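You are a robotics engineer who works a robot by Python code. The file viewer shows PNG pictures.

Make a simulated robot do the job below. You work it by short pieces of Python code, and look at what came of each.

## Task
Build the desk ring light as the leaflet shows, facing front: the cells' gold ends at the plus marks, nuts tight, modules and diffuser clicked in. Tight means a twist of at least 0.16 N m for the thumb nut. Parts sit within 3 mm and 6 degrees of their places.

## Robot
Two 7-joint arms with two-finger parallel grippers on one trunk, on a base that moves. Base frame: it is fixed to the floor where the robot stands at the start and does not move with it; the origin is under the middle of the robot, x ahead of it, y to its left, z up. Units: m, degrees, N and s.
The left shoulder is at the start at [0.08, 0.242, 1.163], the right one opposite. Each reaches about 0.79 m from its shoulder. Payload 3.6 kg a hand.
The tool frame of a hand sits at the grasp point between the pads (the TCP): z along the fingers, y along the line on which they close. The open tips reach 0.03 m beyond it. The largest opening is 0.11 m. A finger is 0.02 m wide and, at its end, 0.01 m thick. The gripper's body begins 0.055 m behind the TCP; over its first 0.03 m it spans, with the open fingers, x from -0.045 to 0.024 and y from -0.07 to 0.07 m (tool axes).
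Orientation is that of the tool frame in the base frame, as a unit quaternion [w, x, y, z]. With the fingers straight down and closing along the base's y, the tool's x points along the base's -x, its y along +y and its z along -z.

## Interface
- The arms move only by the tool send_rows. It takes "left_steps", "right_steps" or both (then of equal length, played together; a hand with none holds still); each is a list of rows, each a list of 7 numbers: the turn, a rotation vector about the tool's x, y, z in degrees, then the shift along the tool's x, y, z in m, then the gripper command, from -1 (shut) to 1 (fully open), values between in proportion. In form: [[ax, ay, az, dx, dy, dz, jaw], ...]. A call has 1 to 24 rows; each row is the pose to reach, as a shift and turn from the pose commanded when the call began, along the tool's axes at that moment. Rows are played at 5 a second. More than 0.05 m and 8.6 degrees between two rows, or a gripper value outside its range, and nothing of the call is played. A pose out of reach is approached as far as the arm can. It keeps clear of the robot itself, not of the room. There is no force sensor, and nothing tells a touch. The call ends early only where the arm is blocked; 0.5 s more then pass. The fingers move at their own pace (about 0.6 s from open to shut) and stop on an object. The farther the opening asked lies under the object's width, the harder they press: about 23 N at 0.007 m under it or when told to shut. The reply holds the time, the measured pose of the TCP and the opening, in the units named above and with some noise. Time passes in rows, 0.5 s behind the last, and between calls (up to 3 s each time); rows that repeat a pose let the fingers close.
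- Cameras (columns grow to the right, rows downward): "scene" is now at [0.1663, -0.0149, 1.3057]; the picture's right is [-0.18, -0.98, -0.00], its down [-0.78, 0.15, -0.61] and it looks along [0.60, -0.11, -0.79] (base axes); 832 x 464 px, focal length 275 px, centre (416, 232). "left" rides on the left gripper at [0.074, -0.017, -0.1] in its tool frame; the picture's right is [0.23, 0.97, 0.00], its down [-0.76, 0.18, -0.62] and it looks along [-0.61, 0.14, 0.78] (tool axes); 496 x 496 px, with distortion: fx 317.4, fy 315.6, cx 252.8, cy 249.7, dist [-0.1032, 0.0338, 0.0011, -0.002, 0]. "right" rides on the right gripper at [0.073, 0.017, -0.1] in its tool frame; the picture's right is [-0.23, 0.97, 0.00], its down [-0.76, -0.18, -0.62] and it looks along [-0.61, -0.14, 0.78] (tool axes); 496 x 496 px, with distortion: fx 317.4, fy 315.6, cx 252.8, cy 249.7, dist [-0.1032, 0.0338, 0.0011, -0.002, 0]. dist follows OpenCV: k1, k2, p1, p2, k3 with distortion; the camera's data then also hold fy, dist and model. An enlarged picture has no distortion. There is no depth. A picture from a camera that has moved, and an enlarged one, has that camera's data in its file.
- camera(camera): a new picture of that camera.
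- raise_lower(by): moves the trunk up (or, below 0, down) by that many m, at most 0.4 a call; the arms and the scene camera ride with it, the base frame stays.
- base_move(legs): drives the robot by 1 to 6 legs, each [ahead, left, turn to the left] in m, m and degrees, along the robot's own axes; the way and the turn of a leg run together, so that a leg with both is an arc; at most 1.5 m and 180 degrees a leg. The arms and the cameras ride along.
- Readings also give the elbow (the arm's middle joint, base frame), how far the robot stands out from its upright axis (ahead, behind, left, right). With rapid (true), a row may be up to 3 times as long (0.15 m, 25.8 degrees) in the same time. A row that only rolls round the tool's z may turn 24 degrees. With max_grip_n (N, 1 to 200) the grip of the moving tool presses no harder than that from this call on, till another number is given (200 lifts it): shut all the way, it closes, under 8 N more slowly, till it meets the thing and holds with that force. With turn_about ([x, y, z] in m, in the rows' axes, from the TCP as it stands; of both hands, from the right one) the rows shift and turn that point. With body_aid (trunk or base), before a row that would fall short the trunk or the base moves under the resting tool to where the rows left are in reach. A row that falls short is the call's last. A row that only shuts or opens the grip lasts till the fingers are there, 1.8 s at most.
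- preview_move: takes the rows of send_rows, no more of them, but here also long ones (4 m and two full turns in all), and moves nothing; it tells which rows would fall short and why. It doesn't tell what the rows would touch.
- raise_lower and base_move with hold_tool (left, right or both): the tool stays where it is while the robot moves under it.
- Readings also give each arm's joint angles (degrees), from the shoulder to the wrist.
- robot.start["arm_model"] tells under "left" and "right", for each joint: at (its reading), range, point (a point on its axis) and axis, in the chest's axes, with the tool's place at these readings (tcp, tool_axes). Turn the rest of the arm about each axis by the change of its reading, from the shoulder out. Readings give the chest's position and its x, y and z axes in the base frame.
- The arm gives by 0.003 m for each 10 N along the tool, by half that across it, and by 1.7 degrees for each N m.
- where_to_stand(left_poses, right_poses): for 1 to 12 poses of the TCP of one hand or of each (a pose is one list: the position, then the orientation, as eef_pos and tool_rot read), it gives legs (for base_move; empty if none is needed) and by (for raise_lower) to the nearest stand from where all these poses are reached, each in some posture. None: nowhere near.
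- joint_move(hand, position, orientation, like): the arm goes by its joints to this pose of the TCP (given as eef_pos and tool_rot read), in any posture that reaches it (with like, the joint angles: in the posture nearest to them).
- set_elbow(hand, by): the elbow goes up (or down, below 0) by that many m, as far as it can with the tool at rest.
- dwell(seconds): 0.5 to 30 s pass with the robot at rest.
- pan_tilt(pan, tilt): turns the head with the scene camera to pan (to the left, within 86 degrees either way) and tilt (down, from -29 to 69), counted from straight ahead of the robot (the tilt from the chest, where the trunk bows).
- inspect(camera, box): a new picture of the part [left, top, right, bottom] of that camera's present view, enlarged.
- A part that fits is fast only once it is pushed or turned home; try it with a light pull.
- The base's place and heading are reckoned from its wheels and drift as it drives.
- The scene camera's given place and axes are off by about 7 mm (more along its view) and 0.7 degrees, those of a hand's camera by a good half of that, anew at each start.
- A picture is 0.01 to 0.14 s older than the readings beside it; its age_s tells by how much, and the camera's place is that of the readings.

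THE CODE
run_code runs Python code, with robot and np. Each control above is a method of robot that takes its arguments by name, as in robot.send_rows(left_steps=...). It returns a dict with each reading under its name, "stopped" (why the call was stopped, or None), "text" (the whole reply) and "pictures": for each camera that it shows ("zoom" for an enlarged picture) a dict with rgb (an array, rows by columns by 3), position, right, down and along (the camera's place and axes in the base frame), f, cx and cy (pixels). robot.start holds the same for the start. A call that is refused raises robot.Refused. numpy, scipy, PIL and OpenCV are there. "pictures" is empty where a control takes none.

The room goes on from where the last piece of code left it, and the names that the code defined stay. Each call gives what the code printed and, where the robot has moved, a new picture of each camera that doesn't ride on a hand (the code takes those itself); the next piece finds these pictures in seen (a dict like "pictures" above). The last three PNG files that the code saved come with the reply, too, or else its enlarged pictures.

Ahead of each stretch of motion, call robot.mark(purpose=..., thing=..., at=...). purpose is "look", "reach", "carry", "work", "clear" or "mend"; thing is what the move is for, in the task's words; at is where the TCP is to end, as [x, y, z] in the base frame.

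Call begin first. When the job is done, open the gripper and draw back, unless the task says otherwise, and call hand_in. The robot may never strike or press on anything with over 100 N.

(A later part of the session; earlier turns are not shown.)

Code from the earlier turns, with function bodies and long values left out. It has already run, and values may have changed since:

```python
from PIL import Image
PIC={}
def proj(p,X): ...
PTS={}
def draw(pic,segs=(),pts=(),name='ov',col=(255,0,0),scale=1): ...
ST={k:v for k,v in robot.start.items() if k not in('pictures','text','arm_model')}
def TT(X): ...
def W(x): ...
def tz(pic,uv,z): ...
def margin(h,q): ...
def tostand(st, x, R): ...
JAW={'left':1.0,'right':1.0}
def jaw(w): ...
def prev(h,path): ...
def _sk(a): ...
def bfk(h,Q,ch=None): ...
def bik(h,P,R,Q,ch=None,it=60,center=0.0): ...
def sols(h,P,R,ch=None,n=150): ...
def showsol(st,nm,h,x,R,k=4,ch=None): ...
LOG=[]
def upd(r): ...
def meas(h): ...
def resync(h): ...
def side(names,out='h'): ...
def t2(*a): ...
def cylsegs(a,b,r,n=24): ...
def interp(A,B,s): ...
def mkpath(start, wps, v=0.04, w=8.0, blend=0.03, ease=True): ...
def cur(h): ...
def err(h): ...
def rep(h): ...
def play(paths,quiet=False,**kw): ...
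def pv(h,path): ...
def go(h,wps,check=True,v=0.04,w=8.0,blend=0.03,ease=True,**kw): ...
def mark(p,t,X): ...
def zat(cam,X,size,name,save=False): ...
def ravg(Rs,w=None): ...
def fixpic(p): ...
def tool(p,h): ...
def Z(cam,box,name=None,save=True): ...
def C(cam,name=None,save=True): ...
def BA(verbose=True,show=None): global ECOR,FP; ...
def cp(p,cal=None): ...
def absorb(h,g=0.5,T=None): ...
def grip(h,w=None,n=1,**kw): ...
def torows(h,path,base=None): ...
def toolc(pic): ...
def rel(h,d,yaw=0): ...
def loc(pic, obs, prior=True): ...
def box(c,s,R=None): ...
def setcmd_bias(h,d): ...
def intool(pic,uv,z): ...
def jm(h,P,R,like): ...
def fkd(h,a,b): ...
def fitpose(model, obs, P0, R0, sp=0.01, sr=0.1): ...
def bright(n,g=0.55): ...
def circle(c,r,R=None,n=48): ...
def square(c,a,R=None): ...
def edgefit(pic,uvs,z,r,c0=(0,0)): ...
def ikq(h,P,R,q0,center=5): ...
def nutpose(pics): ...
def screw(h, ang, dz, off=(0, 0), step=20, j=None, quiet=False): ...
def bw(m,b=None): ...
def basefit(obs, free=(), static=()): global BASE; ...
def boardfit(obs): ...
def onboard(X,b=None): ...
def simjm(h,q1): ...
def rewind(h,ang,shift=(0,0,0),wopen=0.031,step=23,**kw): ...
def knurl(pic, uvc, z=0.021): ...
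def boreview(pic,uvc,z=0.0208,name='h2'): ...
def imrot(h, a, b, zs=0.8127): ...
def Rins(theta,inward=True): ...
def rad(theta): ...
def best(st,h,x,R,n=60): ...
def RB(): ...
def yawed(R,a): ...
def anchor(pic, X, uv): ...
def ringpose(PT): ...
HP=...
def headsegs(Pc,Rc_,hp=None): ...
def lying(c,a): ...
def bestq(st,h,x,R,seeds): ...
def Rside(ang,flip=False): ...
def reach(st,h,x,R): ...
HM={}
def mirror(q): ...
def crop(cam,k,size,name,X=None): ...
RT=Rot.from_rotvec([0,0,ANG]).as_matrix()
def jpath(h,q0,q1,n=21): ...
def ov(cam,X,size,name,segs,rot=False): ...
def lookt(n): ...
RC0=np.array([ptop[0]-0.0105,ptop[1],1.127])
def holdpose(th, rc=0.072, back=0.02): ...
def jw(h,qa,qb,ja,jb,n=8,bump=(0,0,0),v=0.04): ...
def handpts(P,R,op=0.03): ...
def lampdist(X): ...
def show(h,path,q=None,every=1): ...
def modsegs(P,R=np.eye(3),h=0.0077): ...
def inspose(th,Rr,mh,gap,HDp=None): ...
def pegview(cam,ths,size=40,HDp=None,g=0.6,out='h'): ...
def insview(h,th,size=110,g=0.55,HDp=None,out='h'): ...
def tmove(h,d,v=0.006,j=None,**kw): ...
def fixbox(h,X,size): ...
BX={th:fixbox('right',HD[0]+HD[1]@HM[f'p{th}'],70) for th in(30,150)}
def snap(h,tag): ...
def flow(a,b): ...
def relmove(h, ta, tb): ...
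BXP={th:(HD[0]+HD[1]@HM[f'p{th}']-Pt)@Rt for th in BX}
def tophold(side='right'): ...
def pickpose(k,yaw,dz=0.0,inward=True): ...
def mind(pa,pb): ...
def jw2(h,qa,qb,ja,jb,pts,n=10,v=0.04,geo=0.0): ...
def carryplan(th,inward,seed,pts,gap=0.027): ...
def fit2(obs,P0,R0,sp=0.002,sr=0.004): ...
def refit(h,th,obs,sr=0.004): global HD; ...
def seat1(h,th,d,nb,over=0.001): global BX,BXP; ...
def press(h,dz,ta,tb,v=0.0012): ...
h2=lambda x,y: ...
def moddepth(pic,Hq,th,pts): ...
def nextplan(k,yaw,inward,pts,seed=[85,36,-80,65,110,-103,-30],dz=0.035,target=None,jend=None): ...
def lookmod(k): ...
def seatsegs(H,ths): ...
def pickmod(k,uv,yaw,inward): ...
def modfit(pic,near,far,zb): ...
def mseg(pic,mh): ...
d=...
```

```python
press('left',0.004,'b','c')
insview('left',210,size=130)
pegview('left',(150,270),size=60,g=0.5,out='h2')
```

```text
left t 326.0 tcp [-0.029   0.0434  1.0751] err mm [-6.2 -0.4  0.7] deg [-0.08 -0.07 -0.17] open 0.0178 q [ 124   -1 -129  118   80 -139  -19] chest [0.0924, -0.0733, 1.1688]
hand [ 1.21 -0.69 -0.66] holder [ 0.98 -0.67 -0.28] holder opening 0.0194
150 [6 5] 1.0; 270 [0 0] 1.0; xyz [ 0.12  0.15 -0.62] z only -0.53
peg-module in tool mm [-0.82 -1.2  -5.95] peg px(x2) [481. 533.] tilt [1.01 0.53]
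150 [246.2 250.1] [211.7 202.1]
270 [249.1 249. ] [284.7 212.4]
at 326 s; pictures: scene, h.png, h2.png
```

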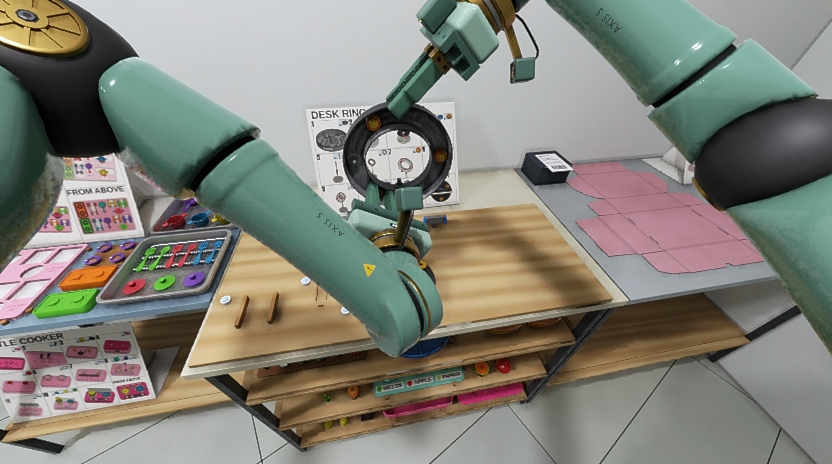

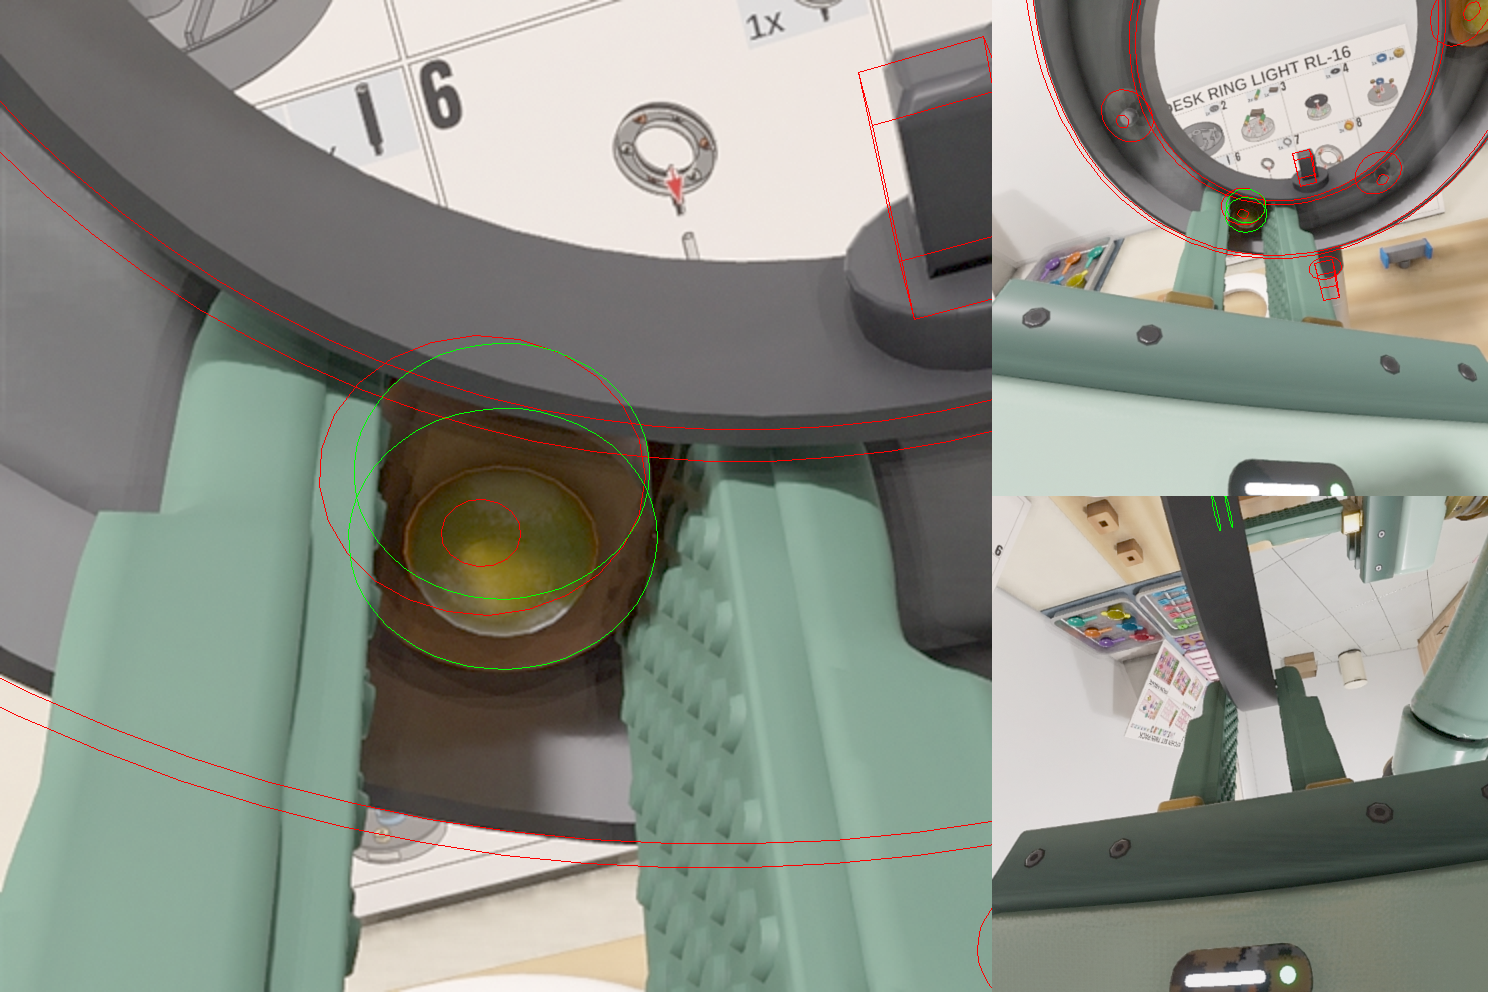

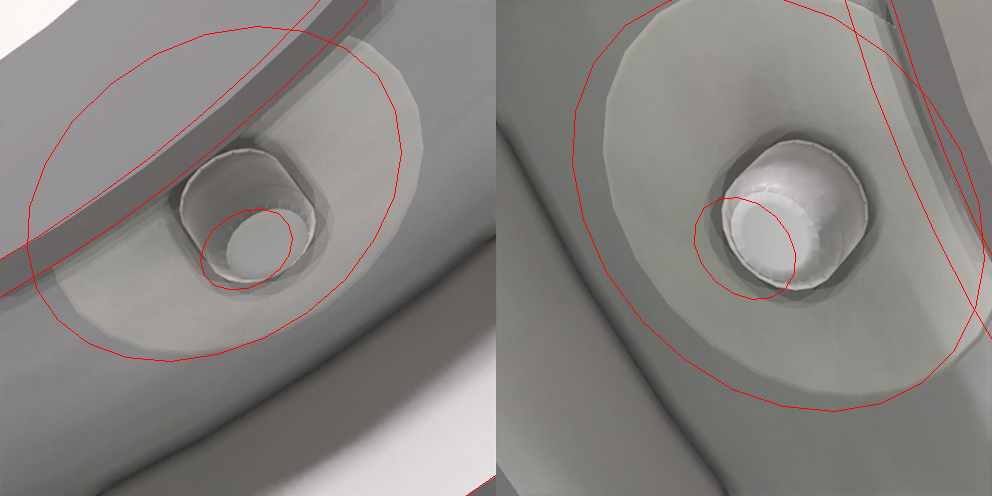

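```python
press('left',-0.0145,'c','d',v=0.003)
insview('left',210,size=130)
```

```text
left t 327.4 tcp [-0.0364  0.0443  1.0746] err mm [0.9 0.6 0.2] deg [-0.06 -0.03 -0.  ] open 0.0178 q [ 125   -2 -129  119   84 -142  -15] chest [0.0931, -0.0736, 1.1688]
hand [-8.42  0.87  0.5 ] holder [-3.04  1.26  1.28] holder opening 0.0194
150 [ -8 -10] 0.99; 270 [ 6 -5] 0.98; xyz [-0.05 -0.03  1.37] z only 1.32
peg-module in tool mm [-0.2  -0.58  0.9 ] peg px(x2) [492. 501.] tilt [1.09 0.64]
at 327 s; pictures: scene, h.png
```

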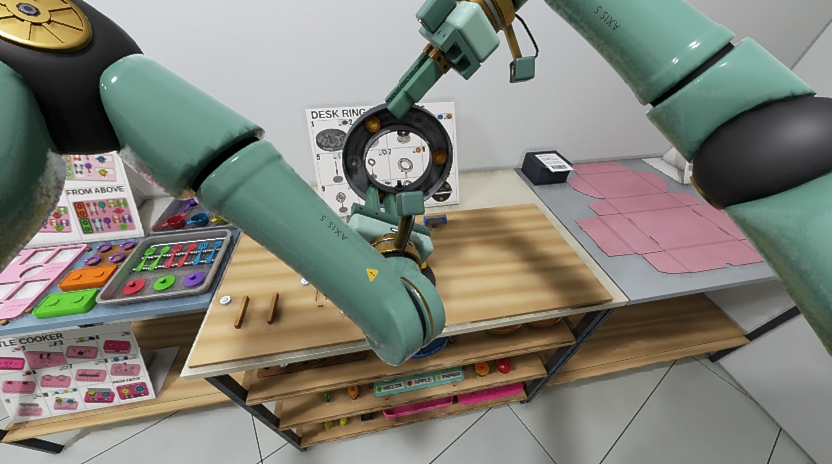

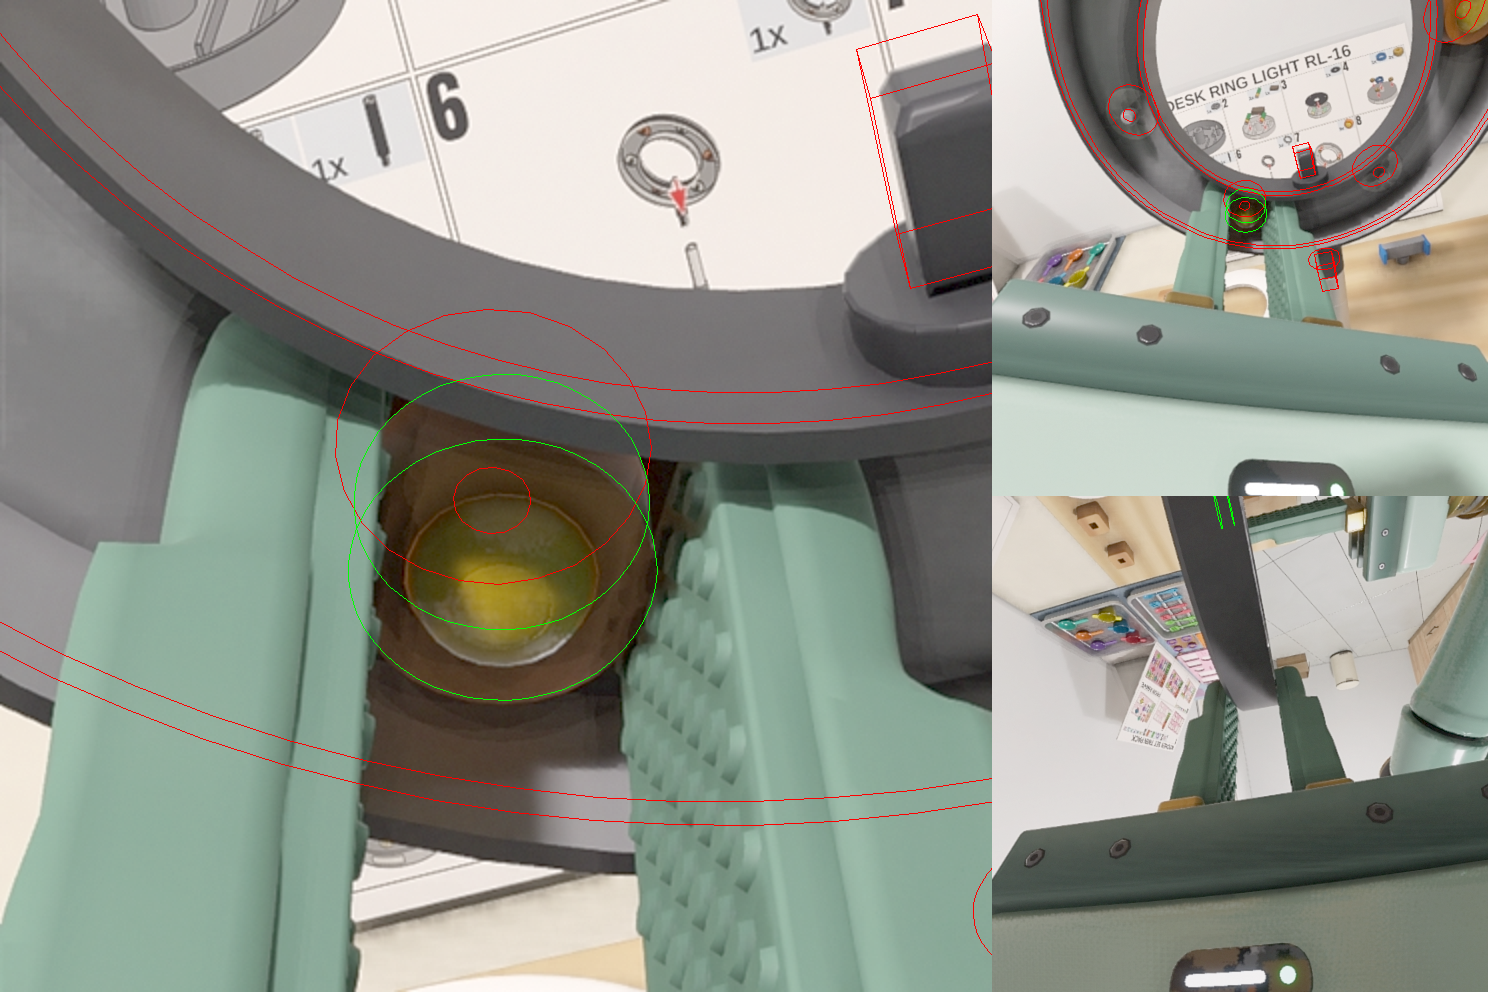

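```python
def handpts(P,R,op=0.03):
    o=op/2+0.01
    L=[[x,y,z] for x in(-0.01,0.01) for y in(-o,o) for z in(0.03,0,-0.03)]
    L+=[[x,y,z] for x in(-0.045,-0.01,0.024) for y in(-0.07,-0.035,0,0.035,0.07) for z in(-0.055,-0.085)]
    L+=[[x,y,z] for x in(0.055,0.1) for y in(-0.04,0.04) for z in(-0.088,-0.135)]
    L+=[[r*np.cos(a),r*np.sin(a),z] for a in np.arange(16)*np.pi/8 for z,r in((-0.12,0.045),(-0.15,0.05),(-0.19,0.055),(-0.22,0.047),(-0.24,0.025))]
    return P+np.array(L)@R.T
Pg,Rg=pickpose('w1',-90,0,True)
Pp=Pg+RT@[-0.02,0.022,0.03]
print([round(lampdist(handpts(Pg+RT@np.array(o),Rg))*1000) for o in([0,0,0],[0,0,0.012],[0,0,0.035],[-0.02,0.022,0.03],[-0.03,0.03,0.05])])
pl=nextplan('w1',-90,True,[(-0.085,0.10,1.04),(-0.085,0.155,0.99),(-0.075,0.175,0.935)],seed=[75,30,-80,95,105,-110,18],target=(Pp,Rg))
```

```text
[24, 17, 9, 39, 46]
[ 127.   -8. -129.  123.   99. -151.   -1.] [  80.   36.  -80.  105.  111. -113.   25.] True
0 [-0.037  0.044  1.074] z [ 1. -0.  0.] op 21.5 lamp 0 low 1.0 [ 124   -2 -130  119   84 -142  -15] 
2 [-0.055  0.044  1.074] z [ 1. -0.  0.] op 21.5 lamp 7 low 1.0 [ 126   -5 -130  121   91 -146   -8] 
4 [-0.077  0.058  1.066] z [ 0.99  0.06 -0.1 ] op 22.1 lamp 28 low 1.003 [ 128   -6 -128  125  101 -145    2] 
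6 [-0.082  0.082  1.052] z [ 0.95  0.14 -0.28] op 23.2 lamp 35 low 1.009 [ 127    0 -124  127  103 -139    6] 
8 [-0.086  0.108  1.034] z [ 0.87  0.2  -0.45] op 24.2 lamp 58 low 1.01 [ 125    7 -120  129  105 -133    9] 
10 [-0.086  0.134  1.012] z [ 0.75  0.24 -0.61] op 25.3 lamp 66 low 0.985 [ 121   15 -117  129  105 -126   11] 
12 [-0.085  0.155  0.988] z [ 0.61  0.25 -0.75] op 26.3 lamp 58 low 0.956 [ 117   23 -114  128  104 -120   11] 
14 [-0.081  0.169  0.963] z [ 0.46  0.23 -0.86] op 27.4 lamp 60 low 0.928 [ 112   29 -111  125  104 -113   11] 
16 [-0.076  0.174  0.939] z [ 0.3   0.18 -0.93] op 28.5 lamp 69 low 0.903 [ 107   33 -109  120  106 -106   11] 
18 [-0.07   0.171  0.918] z [ 0.16  0.12 -0.98] op 29.6 lamp 47 low 0.884 [ 103   35 -106  113  108  -99   13] 
20 [-0.065  0.163  0.899] z [ 0.03  0.03 -1.  ] op 30.7 lamp 34 low 0.868 [ 100   36 -104  107  112  -93   16] 
22 [-0.063  0.16   0.874] z [ 0.  0. -1.] op 31.0 lamp 39 low 0.844 [  96   35 -104  104  109  -89   16] 
23 every row is in reach
[96, 102, 109, 113, 125, 119, 106, 97, 94, 98, 109, 119, 133, 141, 135, 130, 124, 120, 120, 122, 126, 137, 145]
at 327 s; pictures: scene
```

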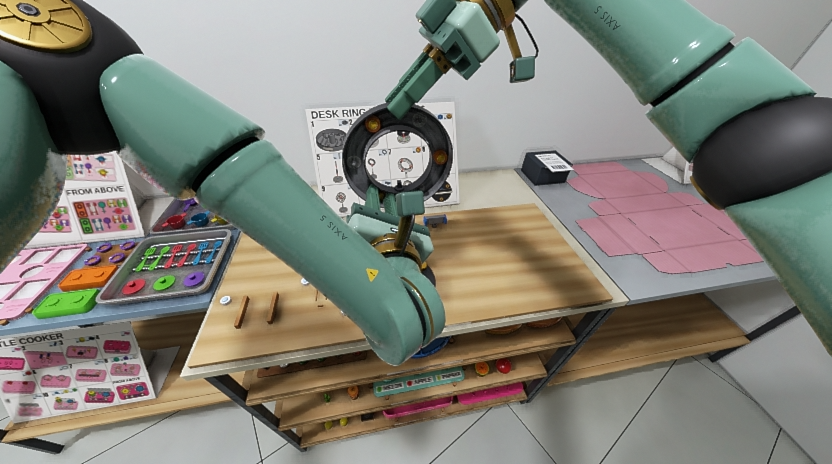

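```python
THING='white module'
mark('reach',THING,Pg)
play({'left':pl})
im=lookmod('w1'); HD=(W(RC0),RT.copy())
ims=[im]
for th in(210,150):
    zat('scene',HD[0]+HD[1]@HM[f'p{th}'],40,f'v{th}'); PIC['tmp']=dict(PIC[f'v{th}']); PIC['tmp']['rgb']=bright(f'v{th}',0.6); ims.append(np.array(draw('tmp',seatsegs(HD,[th]),name=None))[:,184:648])
side(ims,'h')
Z('scene',[230,140,560,324],'hb',False)
Pt,Rt=meas('left'); S=[]
for z,r in((-0.12,0.045),(-0.15,0.05),(-0.19,0.055),(-0.22,0.047),(-0.24,0.025)): S+=circle(Pt+Rt[:,2]*z,r,Rt)
draw('hb',S,name='h2')
```

```text
left t 332.6 tcp [-0.0636  0.1588  0.8742] err mm [-0.6 -0.9  0. ] deg [-0.11  0.23 -0.13] open 0.0309 q [  97   36 -105  104  110  -89   16] chest [0.0906, -0.0733, 1.1687]
[[245.5693 245.8974]]
at 333 s; pictures: scene, h.png, h2.png
```

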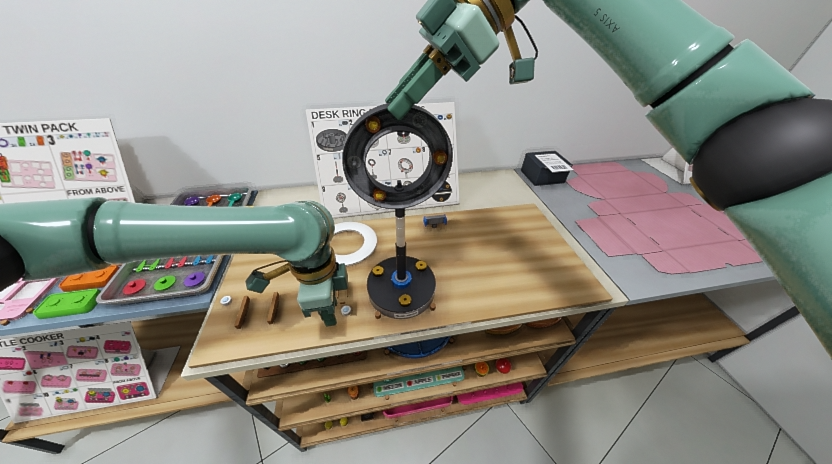

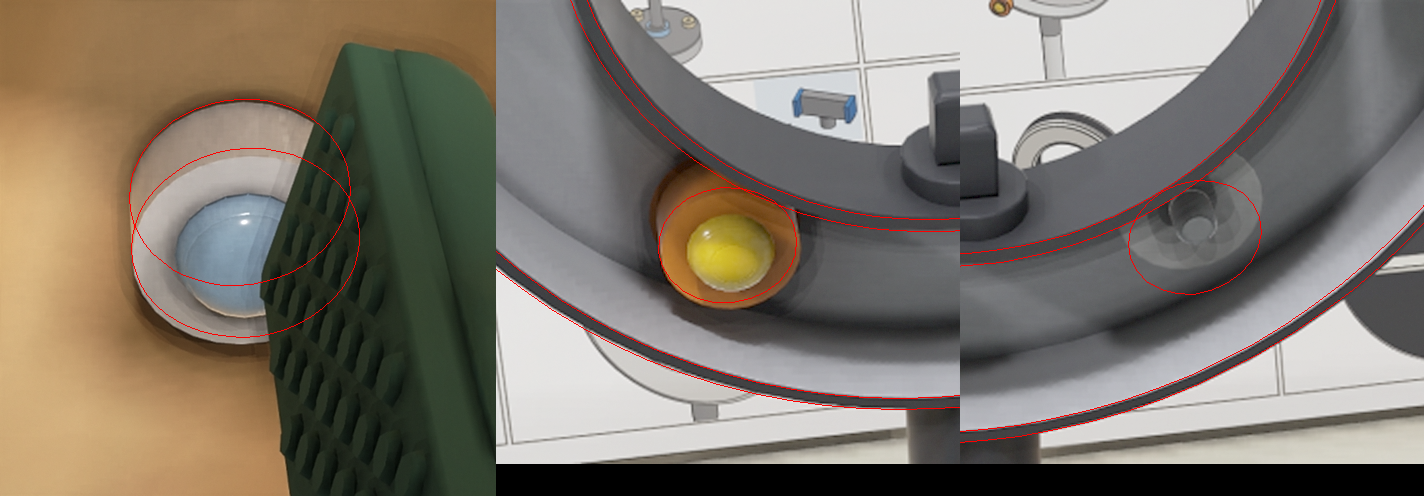

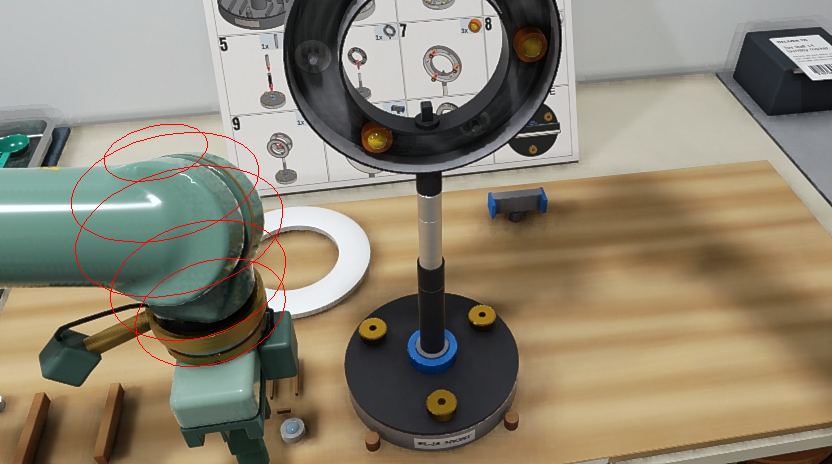

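```python
def pickmod(k,uv,yaw,inward,hmid=0.012):
    x=tz('m1',uv,0.8207); print(x,TT(PTS[k])); PTS[k]=W((x*2+TT(PTS[k]))/3)
    Pg,Rg=pickpose(k,yaw,-0.0002,inward); j=JAW['left']
    p=mkpath(cur('left'),[(Pg+[0,0,hmid],Rg,j,0.012),(Pg,Rg,j,0.004)],blend=0.003)
    play({'left':p+[(Pg,Rg,j),(Pg,Rg,-1.0),(Pg,Rg,-1.0)]})
    zat('left',PTS[k],90,'m1',False); Pt,Rt=toolc('m1'); zb=Pt[2]-0.8127; print('zb',zb)
    m=np.array([(-0.0012 if inward else 0.0012),0,zb])
    PIC['tmp']=dict(PIC['m1']); PIC['tmp']['rgb']=bright('m1',0.75); side([draw('tmp',mseg('m1',m),name=None,scale=2,col=(0,255,0))],'h2'); return m
mh=pickmod('w1',(246,250),-90,True,0.015)
```

```text
[-0.043   0.1363  0.8207] [-0.043   0.1365  0.8204]
left t 335.1 tcp [-0.0417  0.1377  0.8472] err mm [1.3 0.1 3.2] deg [-0.23 -0.11 -0.13] open 0.0178 q [  93   30 -104   95  107  -87   12] chest [0.0904, -0.0733, 1.1687]
zb 0.03446113036864196
at 335 s; pictures: scene, h2.png
```

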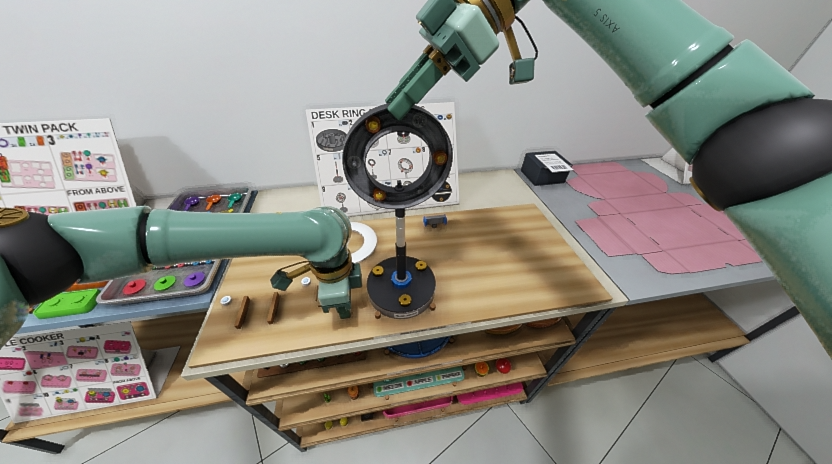

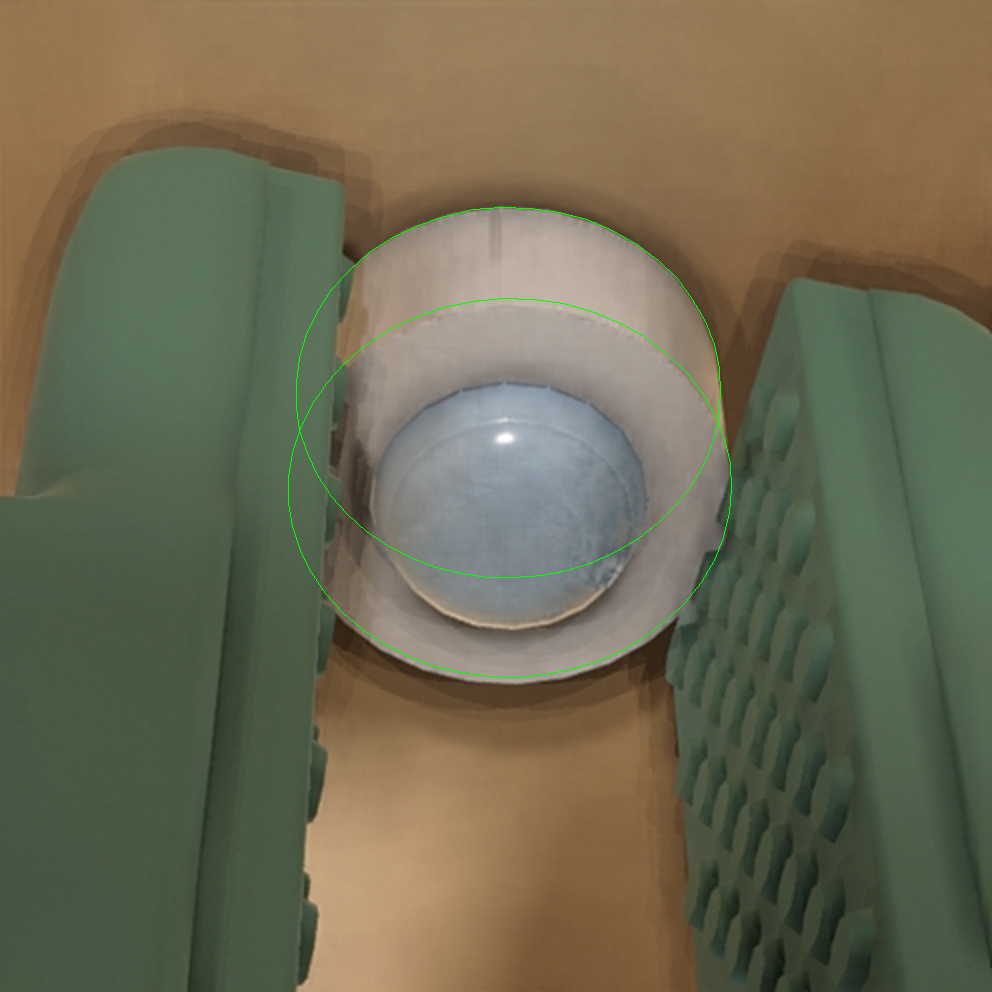

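```python
mh=modfit('m1',[h2(508,207),h2(390,235),h2(650,250)],[h2(510,683),h2(380,649),h2(640,649)],mh[2])
def carryplan(th,inward,seed,pts,gap=0.027,lift=((0,0,0.035),)):
    Ri=Rins(th,inward); Ps=inspose(th,Ri,mh,gap)
    L=[(*rel('left',l),-1.0,0.02) for l in lift]
    qa,_=ikq('left',L[-1][0],L[-1][1],ST['left_joint angles'],0); qb,ok=ikq('left',Ps+RT@[-0.012,0,0],Ri,seed,2); print(qa.round(),qb.round(),ok)
    p=mkpath(cur('left'),L+jw2('left',qa,qb,-1,-1,pts)+[(Ps,Ri,-1.0,0.006)],v=0.04,w=8.3,blend=0.012,ease=False)
    show('left',p,every=2); print(len(p),pv('left',p)); print(mind(p,[cur('right')])); return p
HD=(W(RC0+[0,0,0.001]),RT.copy())
pl=carryplan(150,True,[115,-3,-115,110,70,-140,30],[(-0.08,0.16,0.94),(-0.09,0.12,0.995),(-0.085,0.055,1.04)],lift=((0,0,0.014),(-0.02,0.022,0.04)))
```

```text
mod [-1.33  0.02] res [0.14 0.27 0.24 0.19 0.2  0.28 0.03]
[  98.   35. -104.  104.  111.  -90.   16.] [ 124.  -14. -125.  111.   97. -147.   50.] True
0 [-0.046  0.141  0.862] z [ 0.  0. -1.] op 0.0 lamp 19 low 0.832 [  94   31 -104   97  109  -88   13] 
2 [-0.065  0.161  0.892] z [ 0.03  0.04 -1.  ] op 0.0 lamp 34 low 0.861 [  99   35 -105  106  111  -92   18] 
4 [-0.077  0.162  0.928] z [ 0.2   0.19 -0.96] op 0.0 lamp 49 low 0.895 [ 107   30 -110  113  111 -102   25] 
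6 [-0.085  0.148  0.963] z [ 0.4   0.28 -0.87] op 0.0 lamp 49 low 0.93 [ 115   22 -114  118  111 -110   33] 
8 [-0.09   0.119  0.995] z [ 0.6   0.32 -0.73] op 0.0 lamp 47 low 0.964 [ 122   12 -117  120  112 -117   40] 
10 [-0.088  0.084  1.022] z [ 0.78  0.3  -0.55] op 0.0 lamp 68 low 0.988 [ 126    1 -120  119  111 -123   44] 
12 [-0.084  0.045  1.045] z [ 0.91  0.21 -0.34] op 0.0 lamp 35 low 0.992 [ 129   -8 -123  116  107 -129   47] 
14 [-0.081  0.005  1.064] z [ 0.99  0.09 -0.12] op 0.0 lamp 32 low 0.996 [ 130  -16 -126  113  101 -134   48] 
16 [-0.073 -0.018  1.074] z [ 1. -0. -0.] op 0.0 lamp 26 low 1.0 [ 129  -18 -129  111   94 -136   47] 
17 [-0.067 -0.018  1.074] z [ 1. -0. -0.] op 0.0 lamp 20 low 1.0 [ 129  -17 -129  110   93 -135   45] 
18 every row is in reach
[139, 138, 130, 115, 107, 107, 113, 121, 125, 113, 108, 103, 106, 115, 114, 110, 109, 108]
at 335 s; pictures: scene
```

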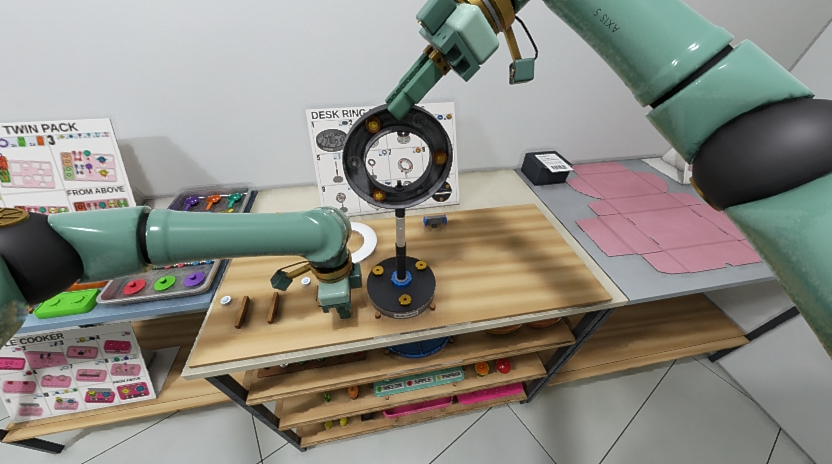

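```python
mark('carry',THING,inspose(150,Rins(150,True),mh,-0.006))
play({'left':pl})
insview('left',150,g=0.7)
pegview('left',(90,210,270),size=60,g=0.6,out='h2')
```

```text
left t 339.2 tcp [-0.0672 -0.0184  1.0747] err mm [ 0.  -0.4  1. ] deg [0.06 0.15 0.14] open 0.0178 q [ 128  -16 -127  110   94 -139   46] chest [0.092, -0.0756, 1.1665]
peg-module in tool mm [-0.45 -0.14 27.46] peg px(x2) [489. 402.] tilt [0.04 0.21]
90 [240.1 251.5] [214.9 219.5]
210 [252.3 249.4] [274.7 227. ]
270 [ 234.9 -620.3] [ 261.8 -591.4]
at 339 s; pictures: scene, h.png, h2.png
```

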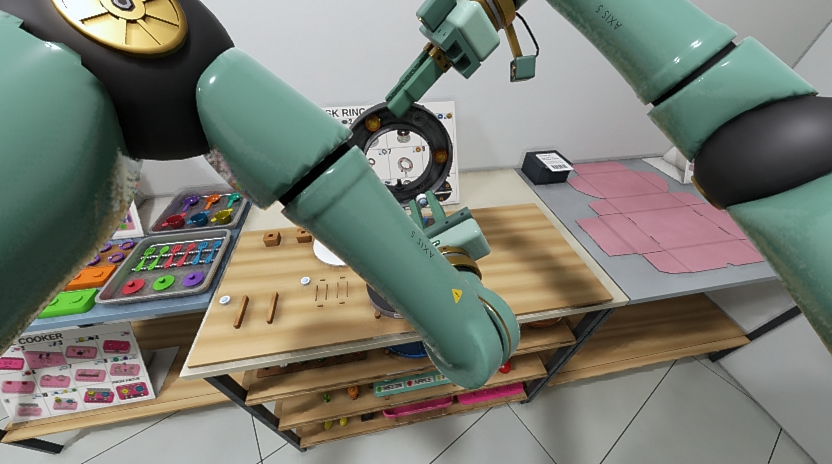

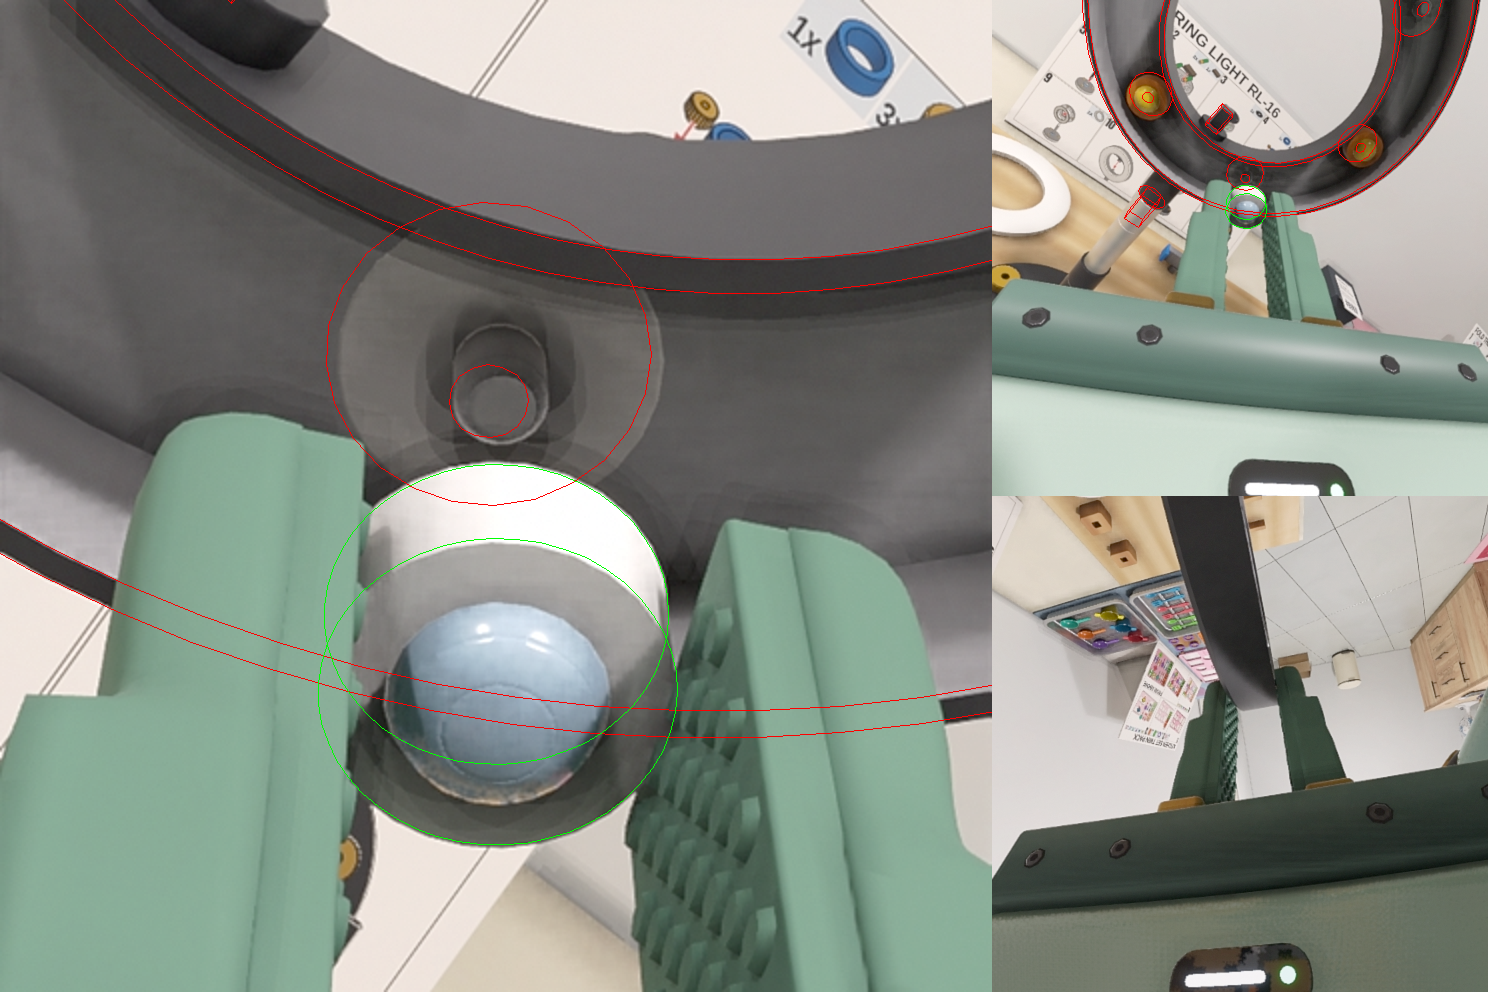

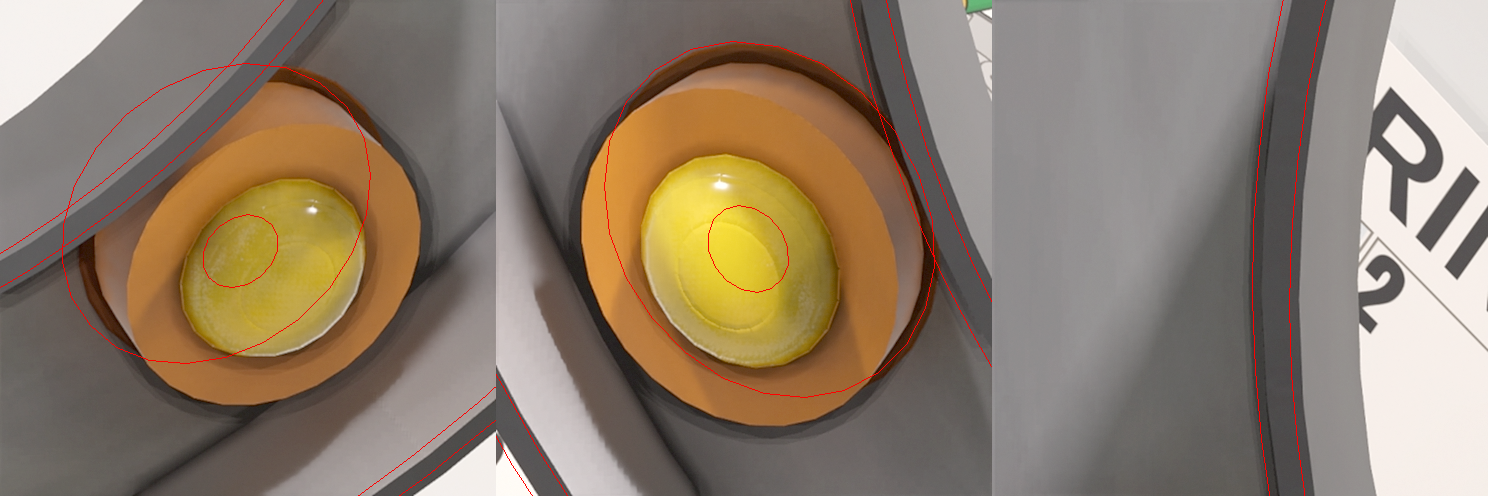

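```python
for th in range(30,360,60): HM[f'm{th}']=rad(th)*0.064+[0.0092,0,0]
d=refit('left',150,[('f1','p150',h2(501,407)),('f1','c150',h2(500,356)),('g90','m90',(274,264)),('g210','m210',(243.5,257)),('f1',0.048,h2(760,259)),('f1',0.05,h2(760,293)),('f1',0.08,h2(965,722)),('f1',0.08,h2(60,582)),('g270',0.048,(307,290)),('g90',0.048,(200,135))],sr=0.008)
tmove('left',d-[0,0,0.0022],v=0.007)
def pegview(cam,ths,size=40,HDp=None,g=0.6,out='h'):
    HDp=HDp or HD; S=headsegs(*HDp)+seatsegs2(HDp,[t for t in ths if t in FIT]); ims=[]
    for th in ths:
        n=f'g{th}'; k=('m' if th in FIT else 'p')+str(th); zat(cam,HDp[0]+HDp[1]@HM[k],size,n); PIC['tmp']=dict(PIC[n]); PIC['tmp']['rgb']=bright(n,g)
        im=np.array(draw('tmp',S,name=None)); 
        if cam=='scene': im=im[:,184:648]
        ims.append(im); print(k,proj(cp(n),HDp[0]+HDp[1]@HM[k])[0].round(1),proj(cp(n),HDp[0]+HDp[1]@HM[f'c{th}'])[0].round(1))
    if len(ims)>3:
        while len(ims)<6: ims.append(ims[0]*0)
        Image.fromarray(np.vstack([np.hstack(ims[:3]),np.hstack(ims[3:])])).save(out+'.png')
    else: Image.fromarray(np.hstack(ims)).save(out+'.png')
def seatsegs2(H,ths):
    RY=H[1]@np.array([[0,0,1.],[1,0,0],[0,1,0]]); S=[]
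    for th in ths: S+=circle(H[0]+H[1]@HM[f'm{th}'],0.0095,RY,24)
    return S
FIT=[90,330,210]
insview('left',150,size=130,g=0.7)
pegview('left',(90,210),size=70,g=0.6,out='h2')
```

```text
fit res [ 0.9 -1.7  0.7  1.   0.  -0.1  1.2 -1.4 -1.8 -1.7 -0.7 -1.2 -0.7  3.2]
ring [-2.7 -0.4  2.2] [ 0.12 -0.41  0.98] peg-module [ 0.54  0.54 25.69]
left t 340.5 tcp [-0.0433 -0.0175  1.0738] err mm [ 0.4  0.7 -0.7] deg [0.06 0.15 0.14] open 0.0178 q [ 124  -12 -127  108   86 -136   39] chest [0.0919, -0.0753, 1.167]
peg-module in tool mm [0.78 1.02 1.74] peg px(x2) [506. 491.] tilt [ 0.87 -0.4 ]
m90 [242.8 252. ] [202.5 201.4]
m210 [252.9 253.3] [287.2 215.1]
at 341 s; pictures: scene, h.png, h2.png
```

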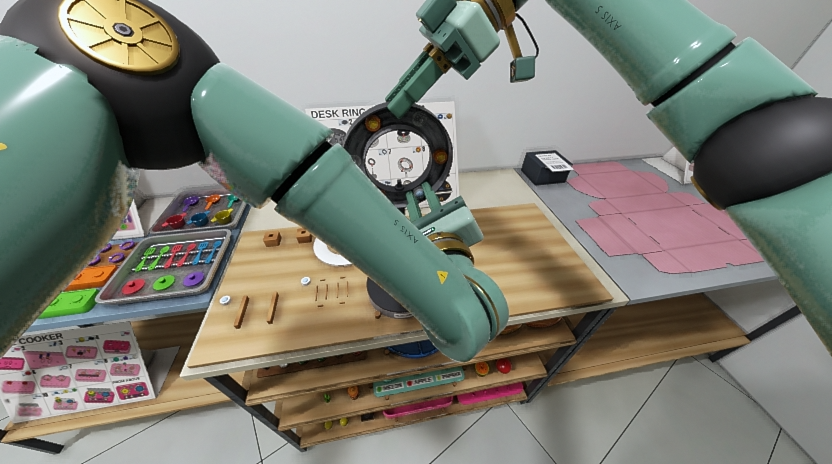

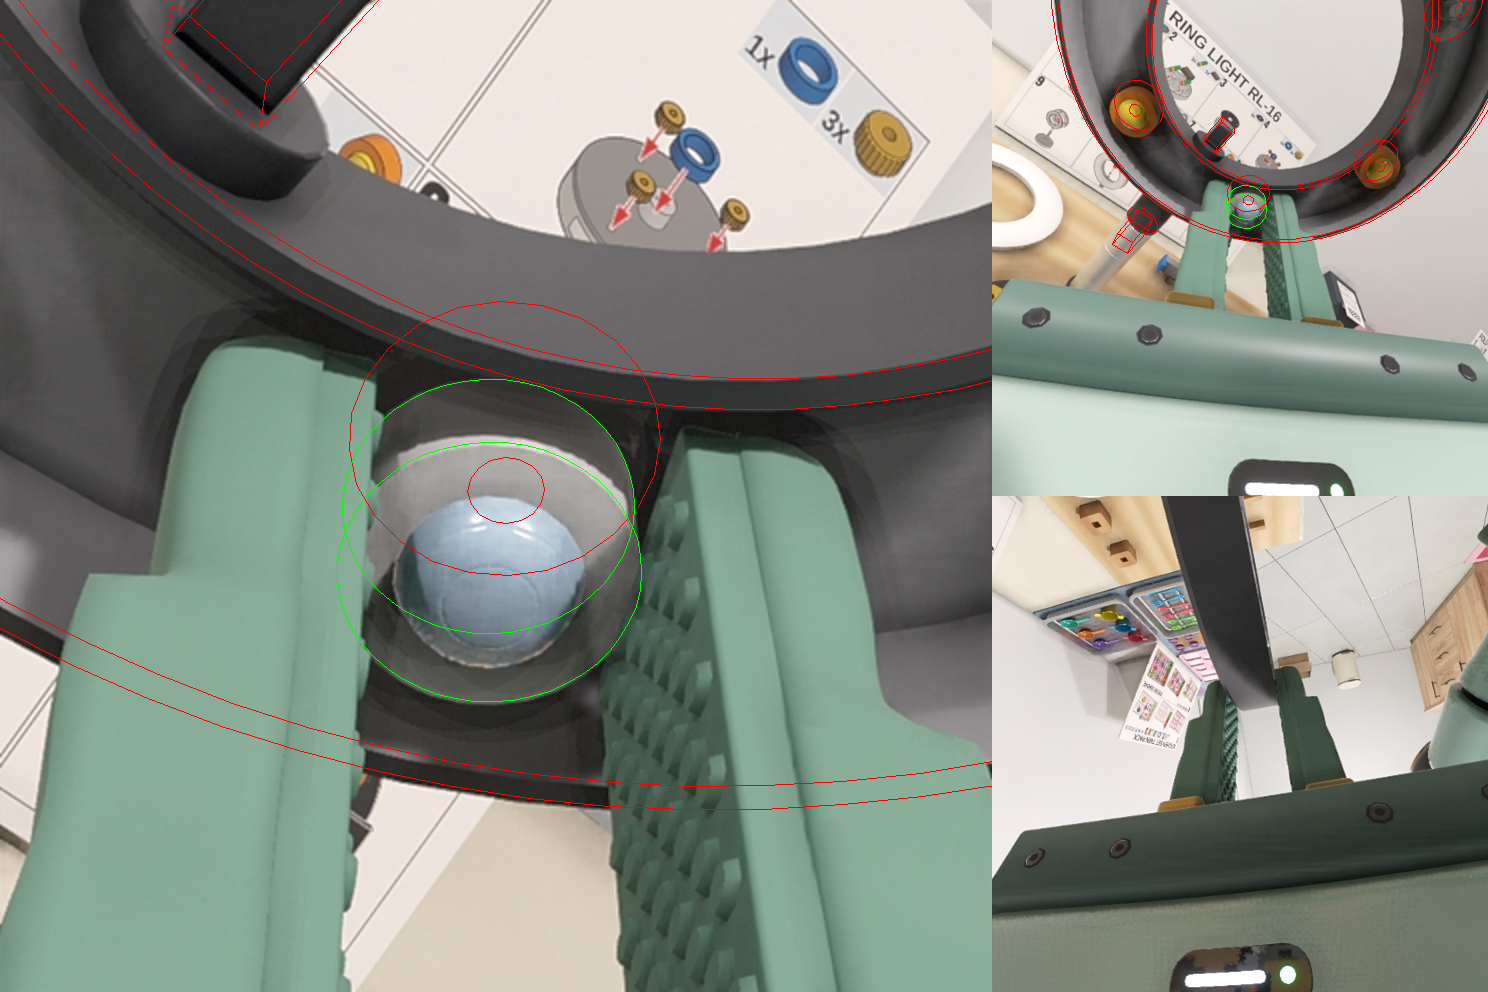

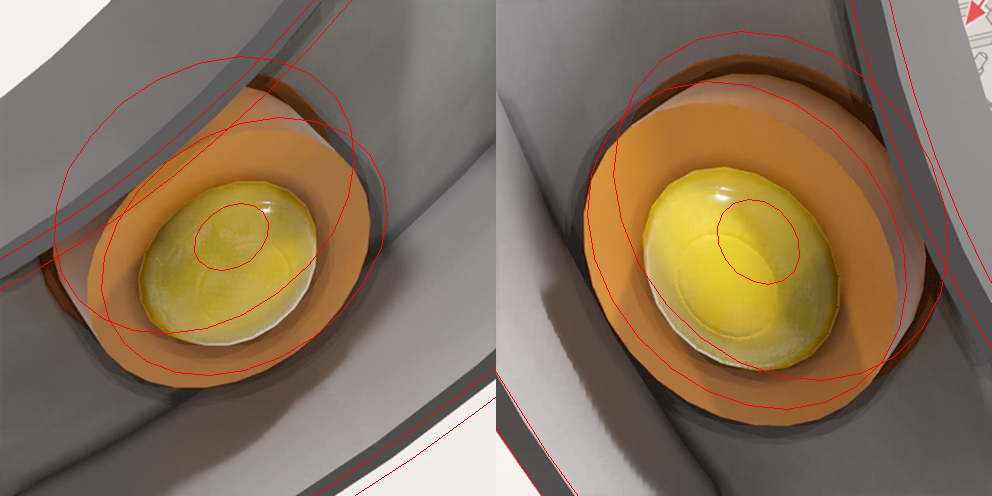

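```python
d=refit('left',150,[('g90','m90',(226.8,263.5)),('g210','m210',(245.4,271.8)),('f1',0.048,h2(760,379)),('f1',0.05,h2(760,410)),('f1',0.08,h2(500,799)),('f1',0.078,h2(500,776)),('f1',0.08,h2(30,652))],sr=0.004)
def seat1(h,th,d,nb,over=0.001,g=0.6):
    global BX,BXP
    P,R,J=cur(h); z=d[2]+0.0055+over
    mark('work',THING,P+R@[d[0],d[1],z])
    go(h,[(P+R@[d[0],d[1],max(d[2]-0.0008,0.0005)],R,J,0.001),(P+R@[d[0],d[1],z],R,J,0.0015)],check=False,blend=0.0003)
    o='left' if h=='right' else 'right'
    print(fkd(h,LOG[-2],LOG[-1]),fkd(o,LOG[-2],LOG[-1]))
    insview(h,th,size=130,g=g)
    pegview(h,nb,size=70,g=0.6,out='h2')
    BX={t:fixbox(h,HD[0]+HD[1]@HM[f'm{t}'],70) for t in nb}; snap(h,'a')
    Pt,Rt=toolc('f1'); BXP={t:(HD[0]+HD[1]@HM[f'm{t}']-Pt)@Rt for t in BX}
assert np.abs(d[:2]).max()<0.0015
seat1('left',150,d,(90,210),over=0.002)
```

```text
fit res [-0.9 -2.9  1.1 -2.  -3.  -2.8 -0.3  0.2 -0.7]
ring [-2.  -0.3  0.8] [-0.08 -0.6   0.85] peg-module [-0.33  0.54  2.6 ]
left t 342.4 tcp [-0.0349 -0.0185  1.0754] err mm [-1.2  0.2  1. ] deg [0.03 0.27 0.27] open 0.0178 q [ 124  -11 -127  106   84 -134   36] chest [0.0918, -0.0753, 1.167]
[ 8.7774 -1.2409  0.8391] [ 0.2705  0.4247 -0.4583]
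peg-module in tool mm [-0.83 -1.06 -6.13] peg px(x2) [485. 531.] tilt [ 1.04 -0.08]
m90 [240.4 250.8] [199.  194.8]
m210 [252.1 251.7] [292.5 208.5]
at 342 s; pictures: scene, h.png, h2.png
```

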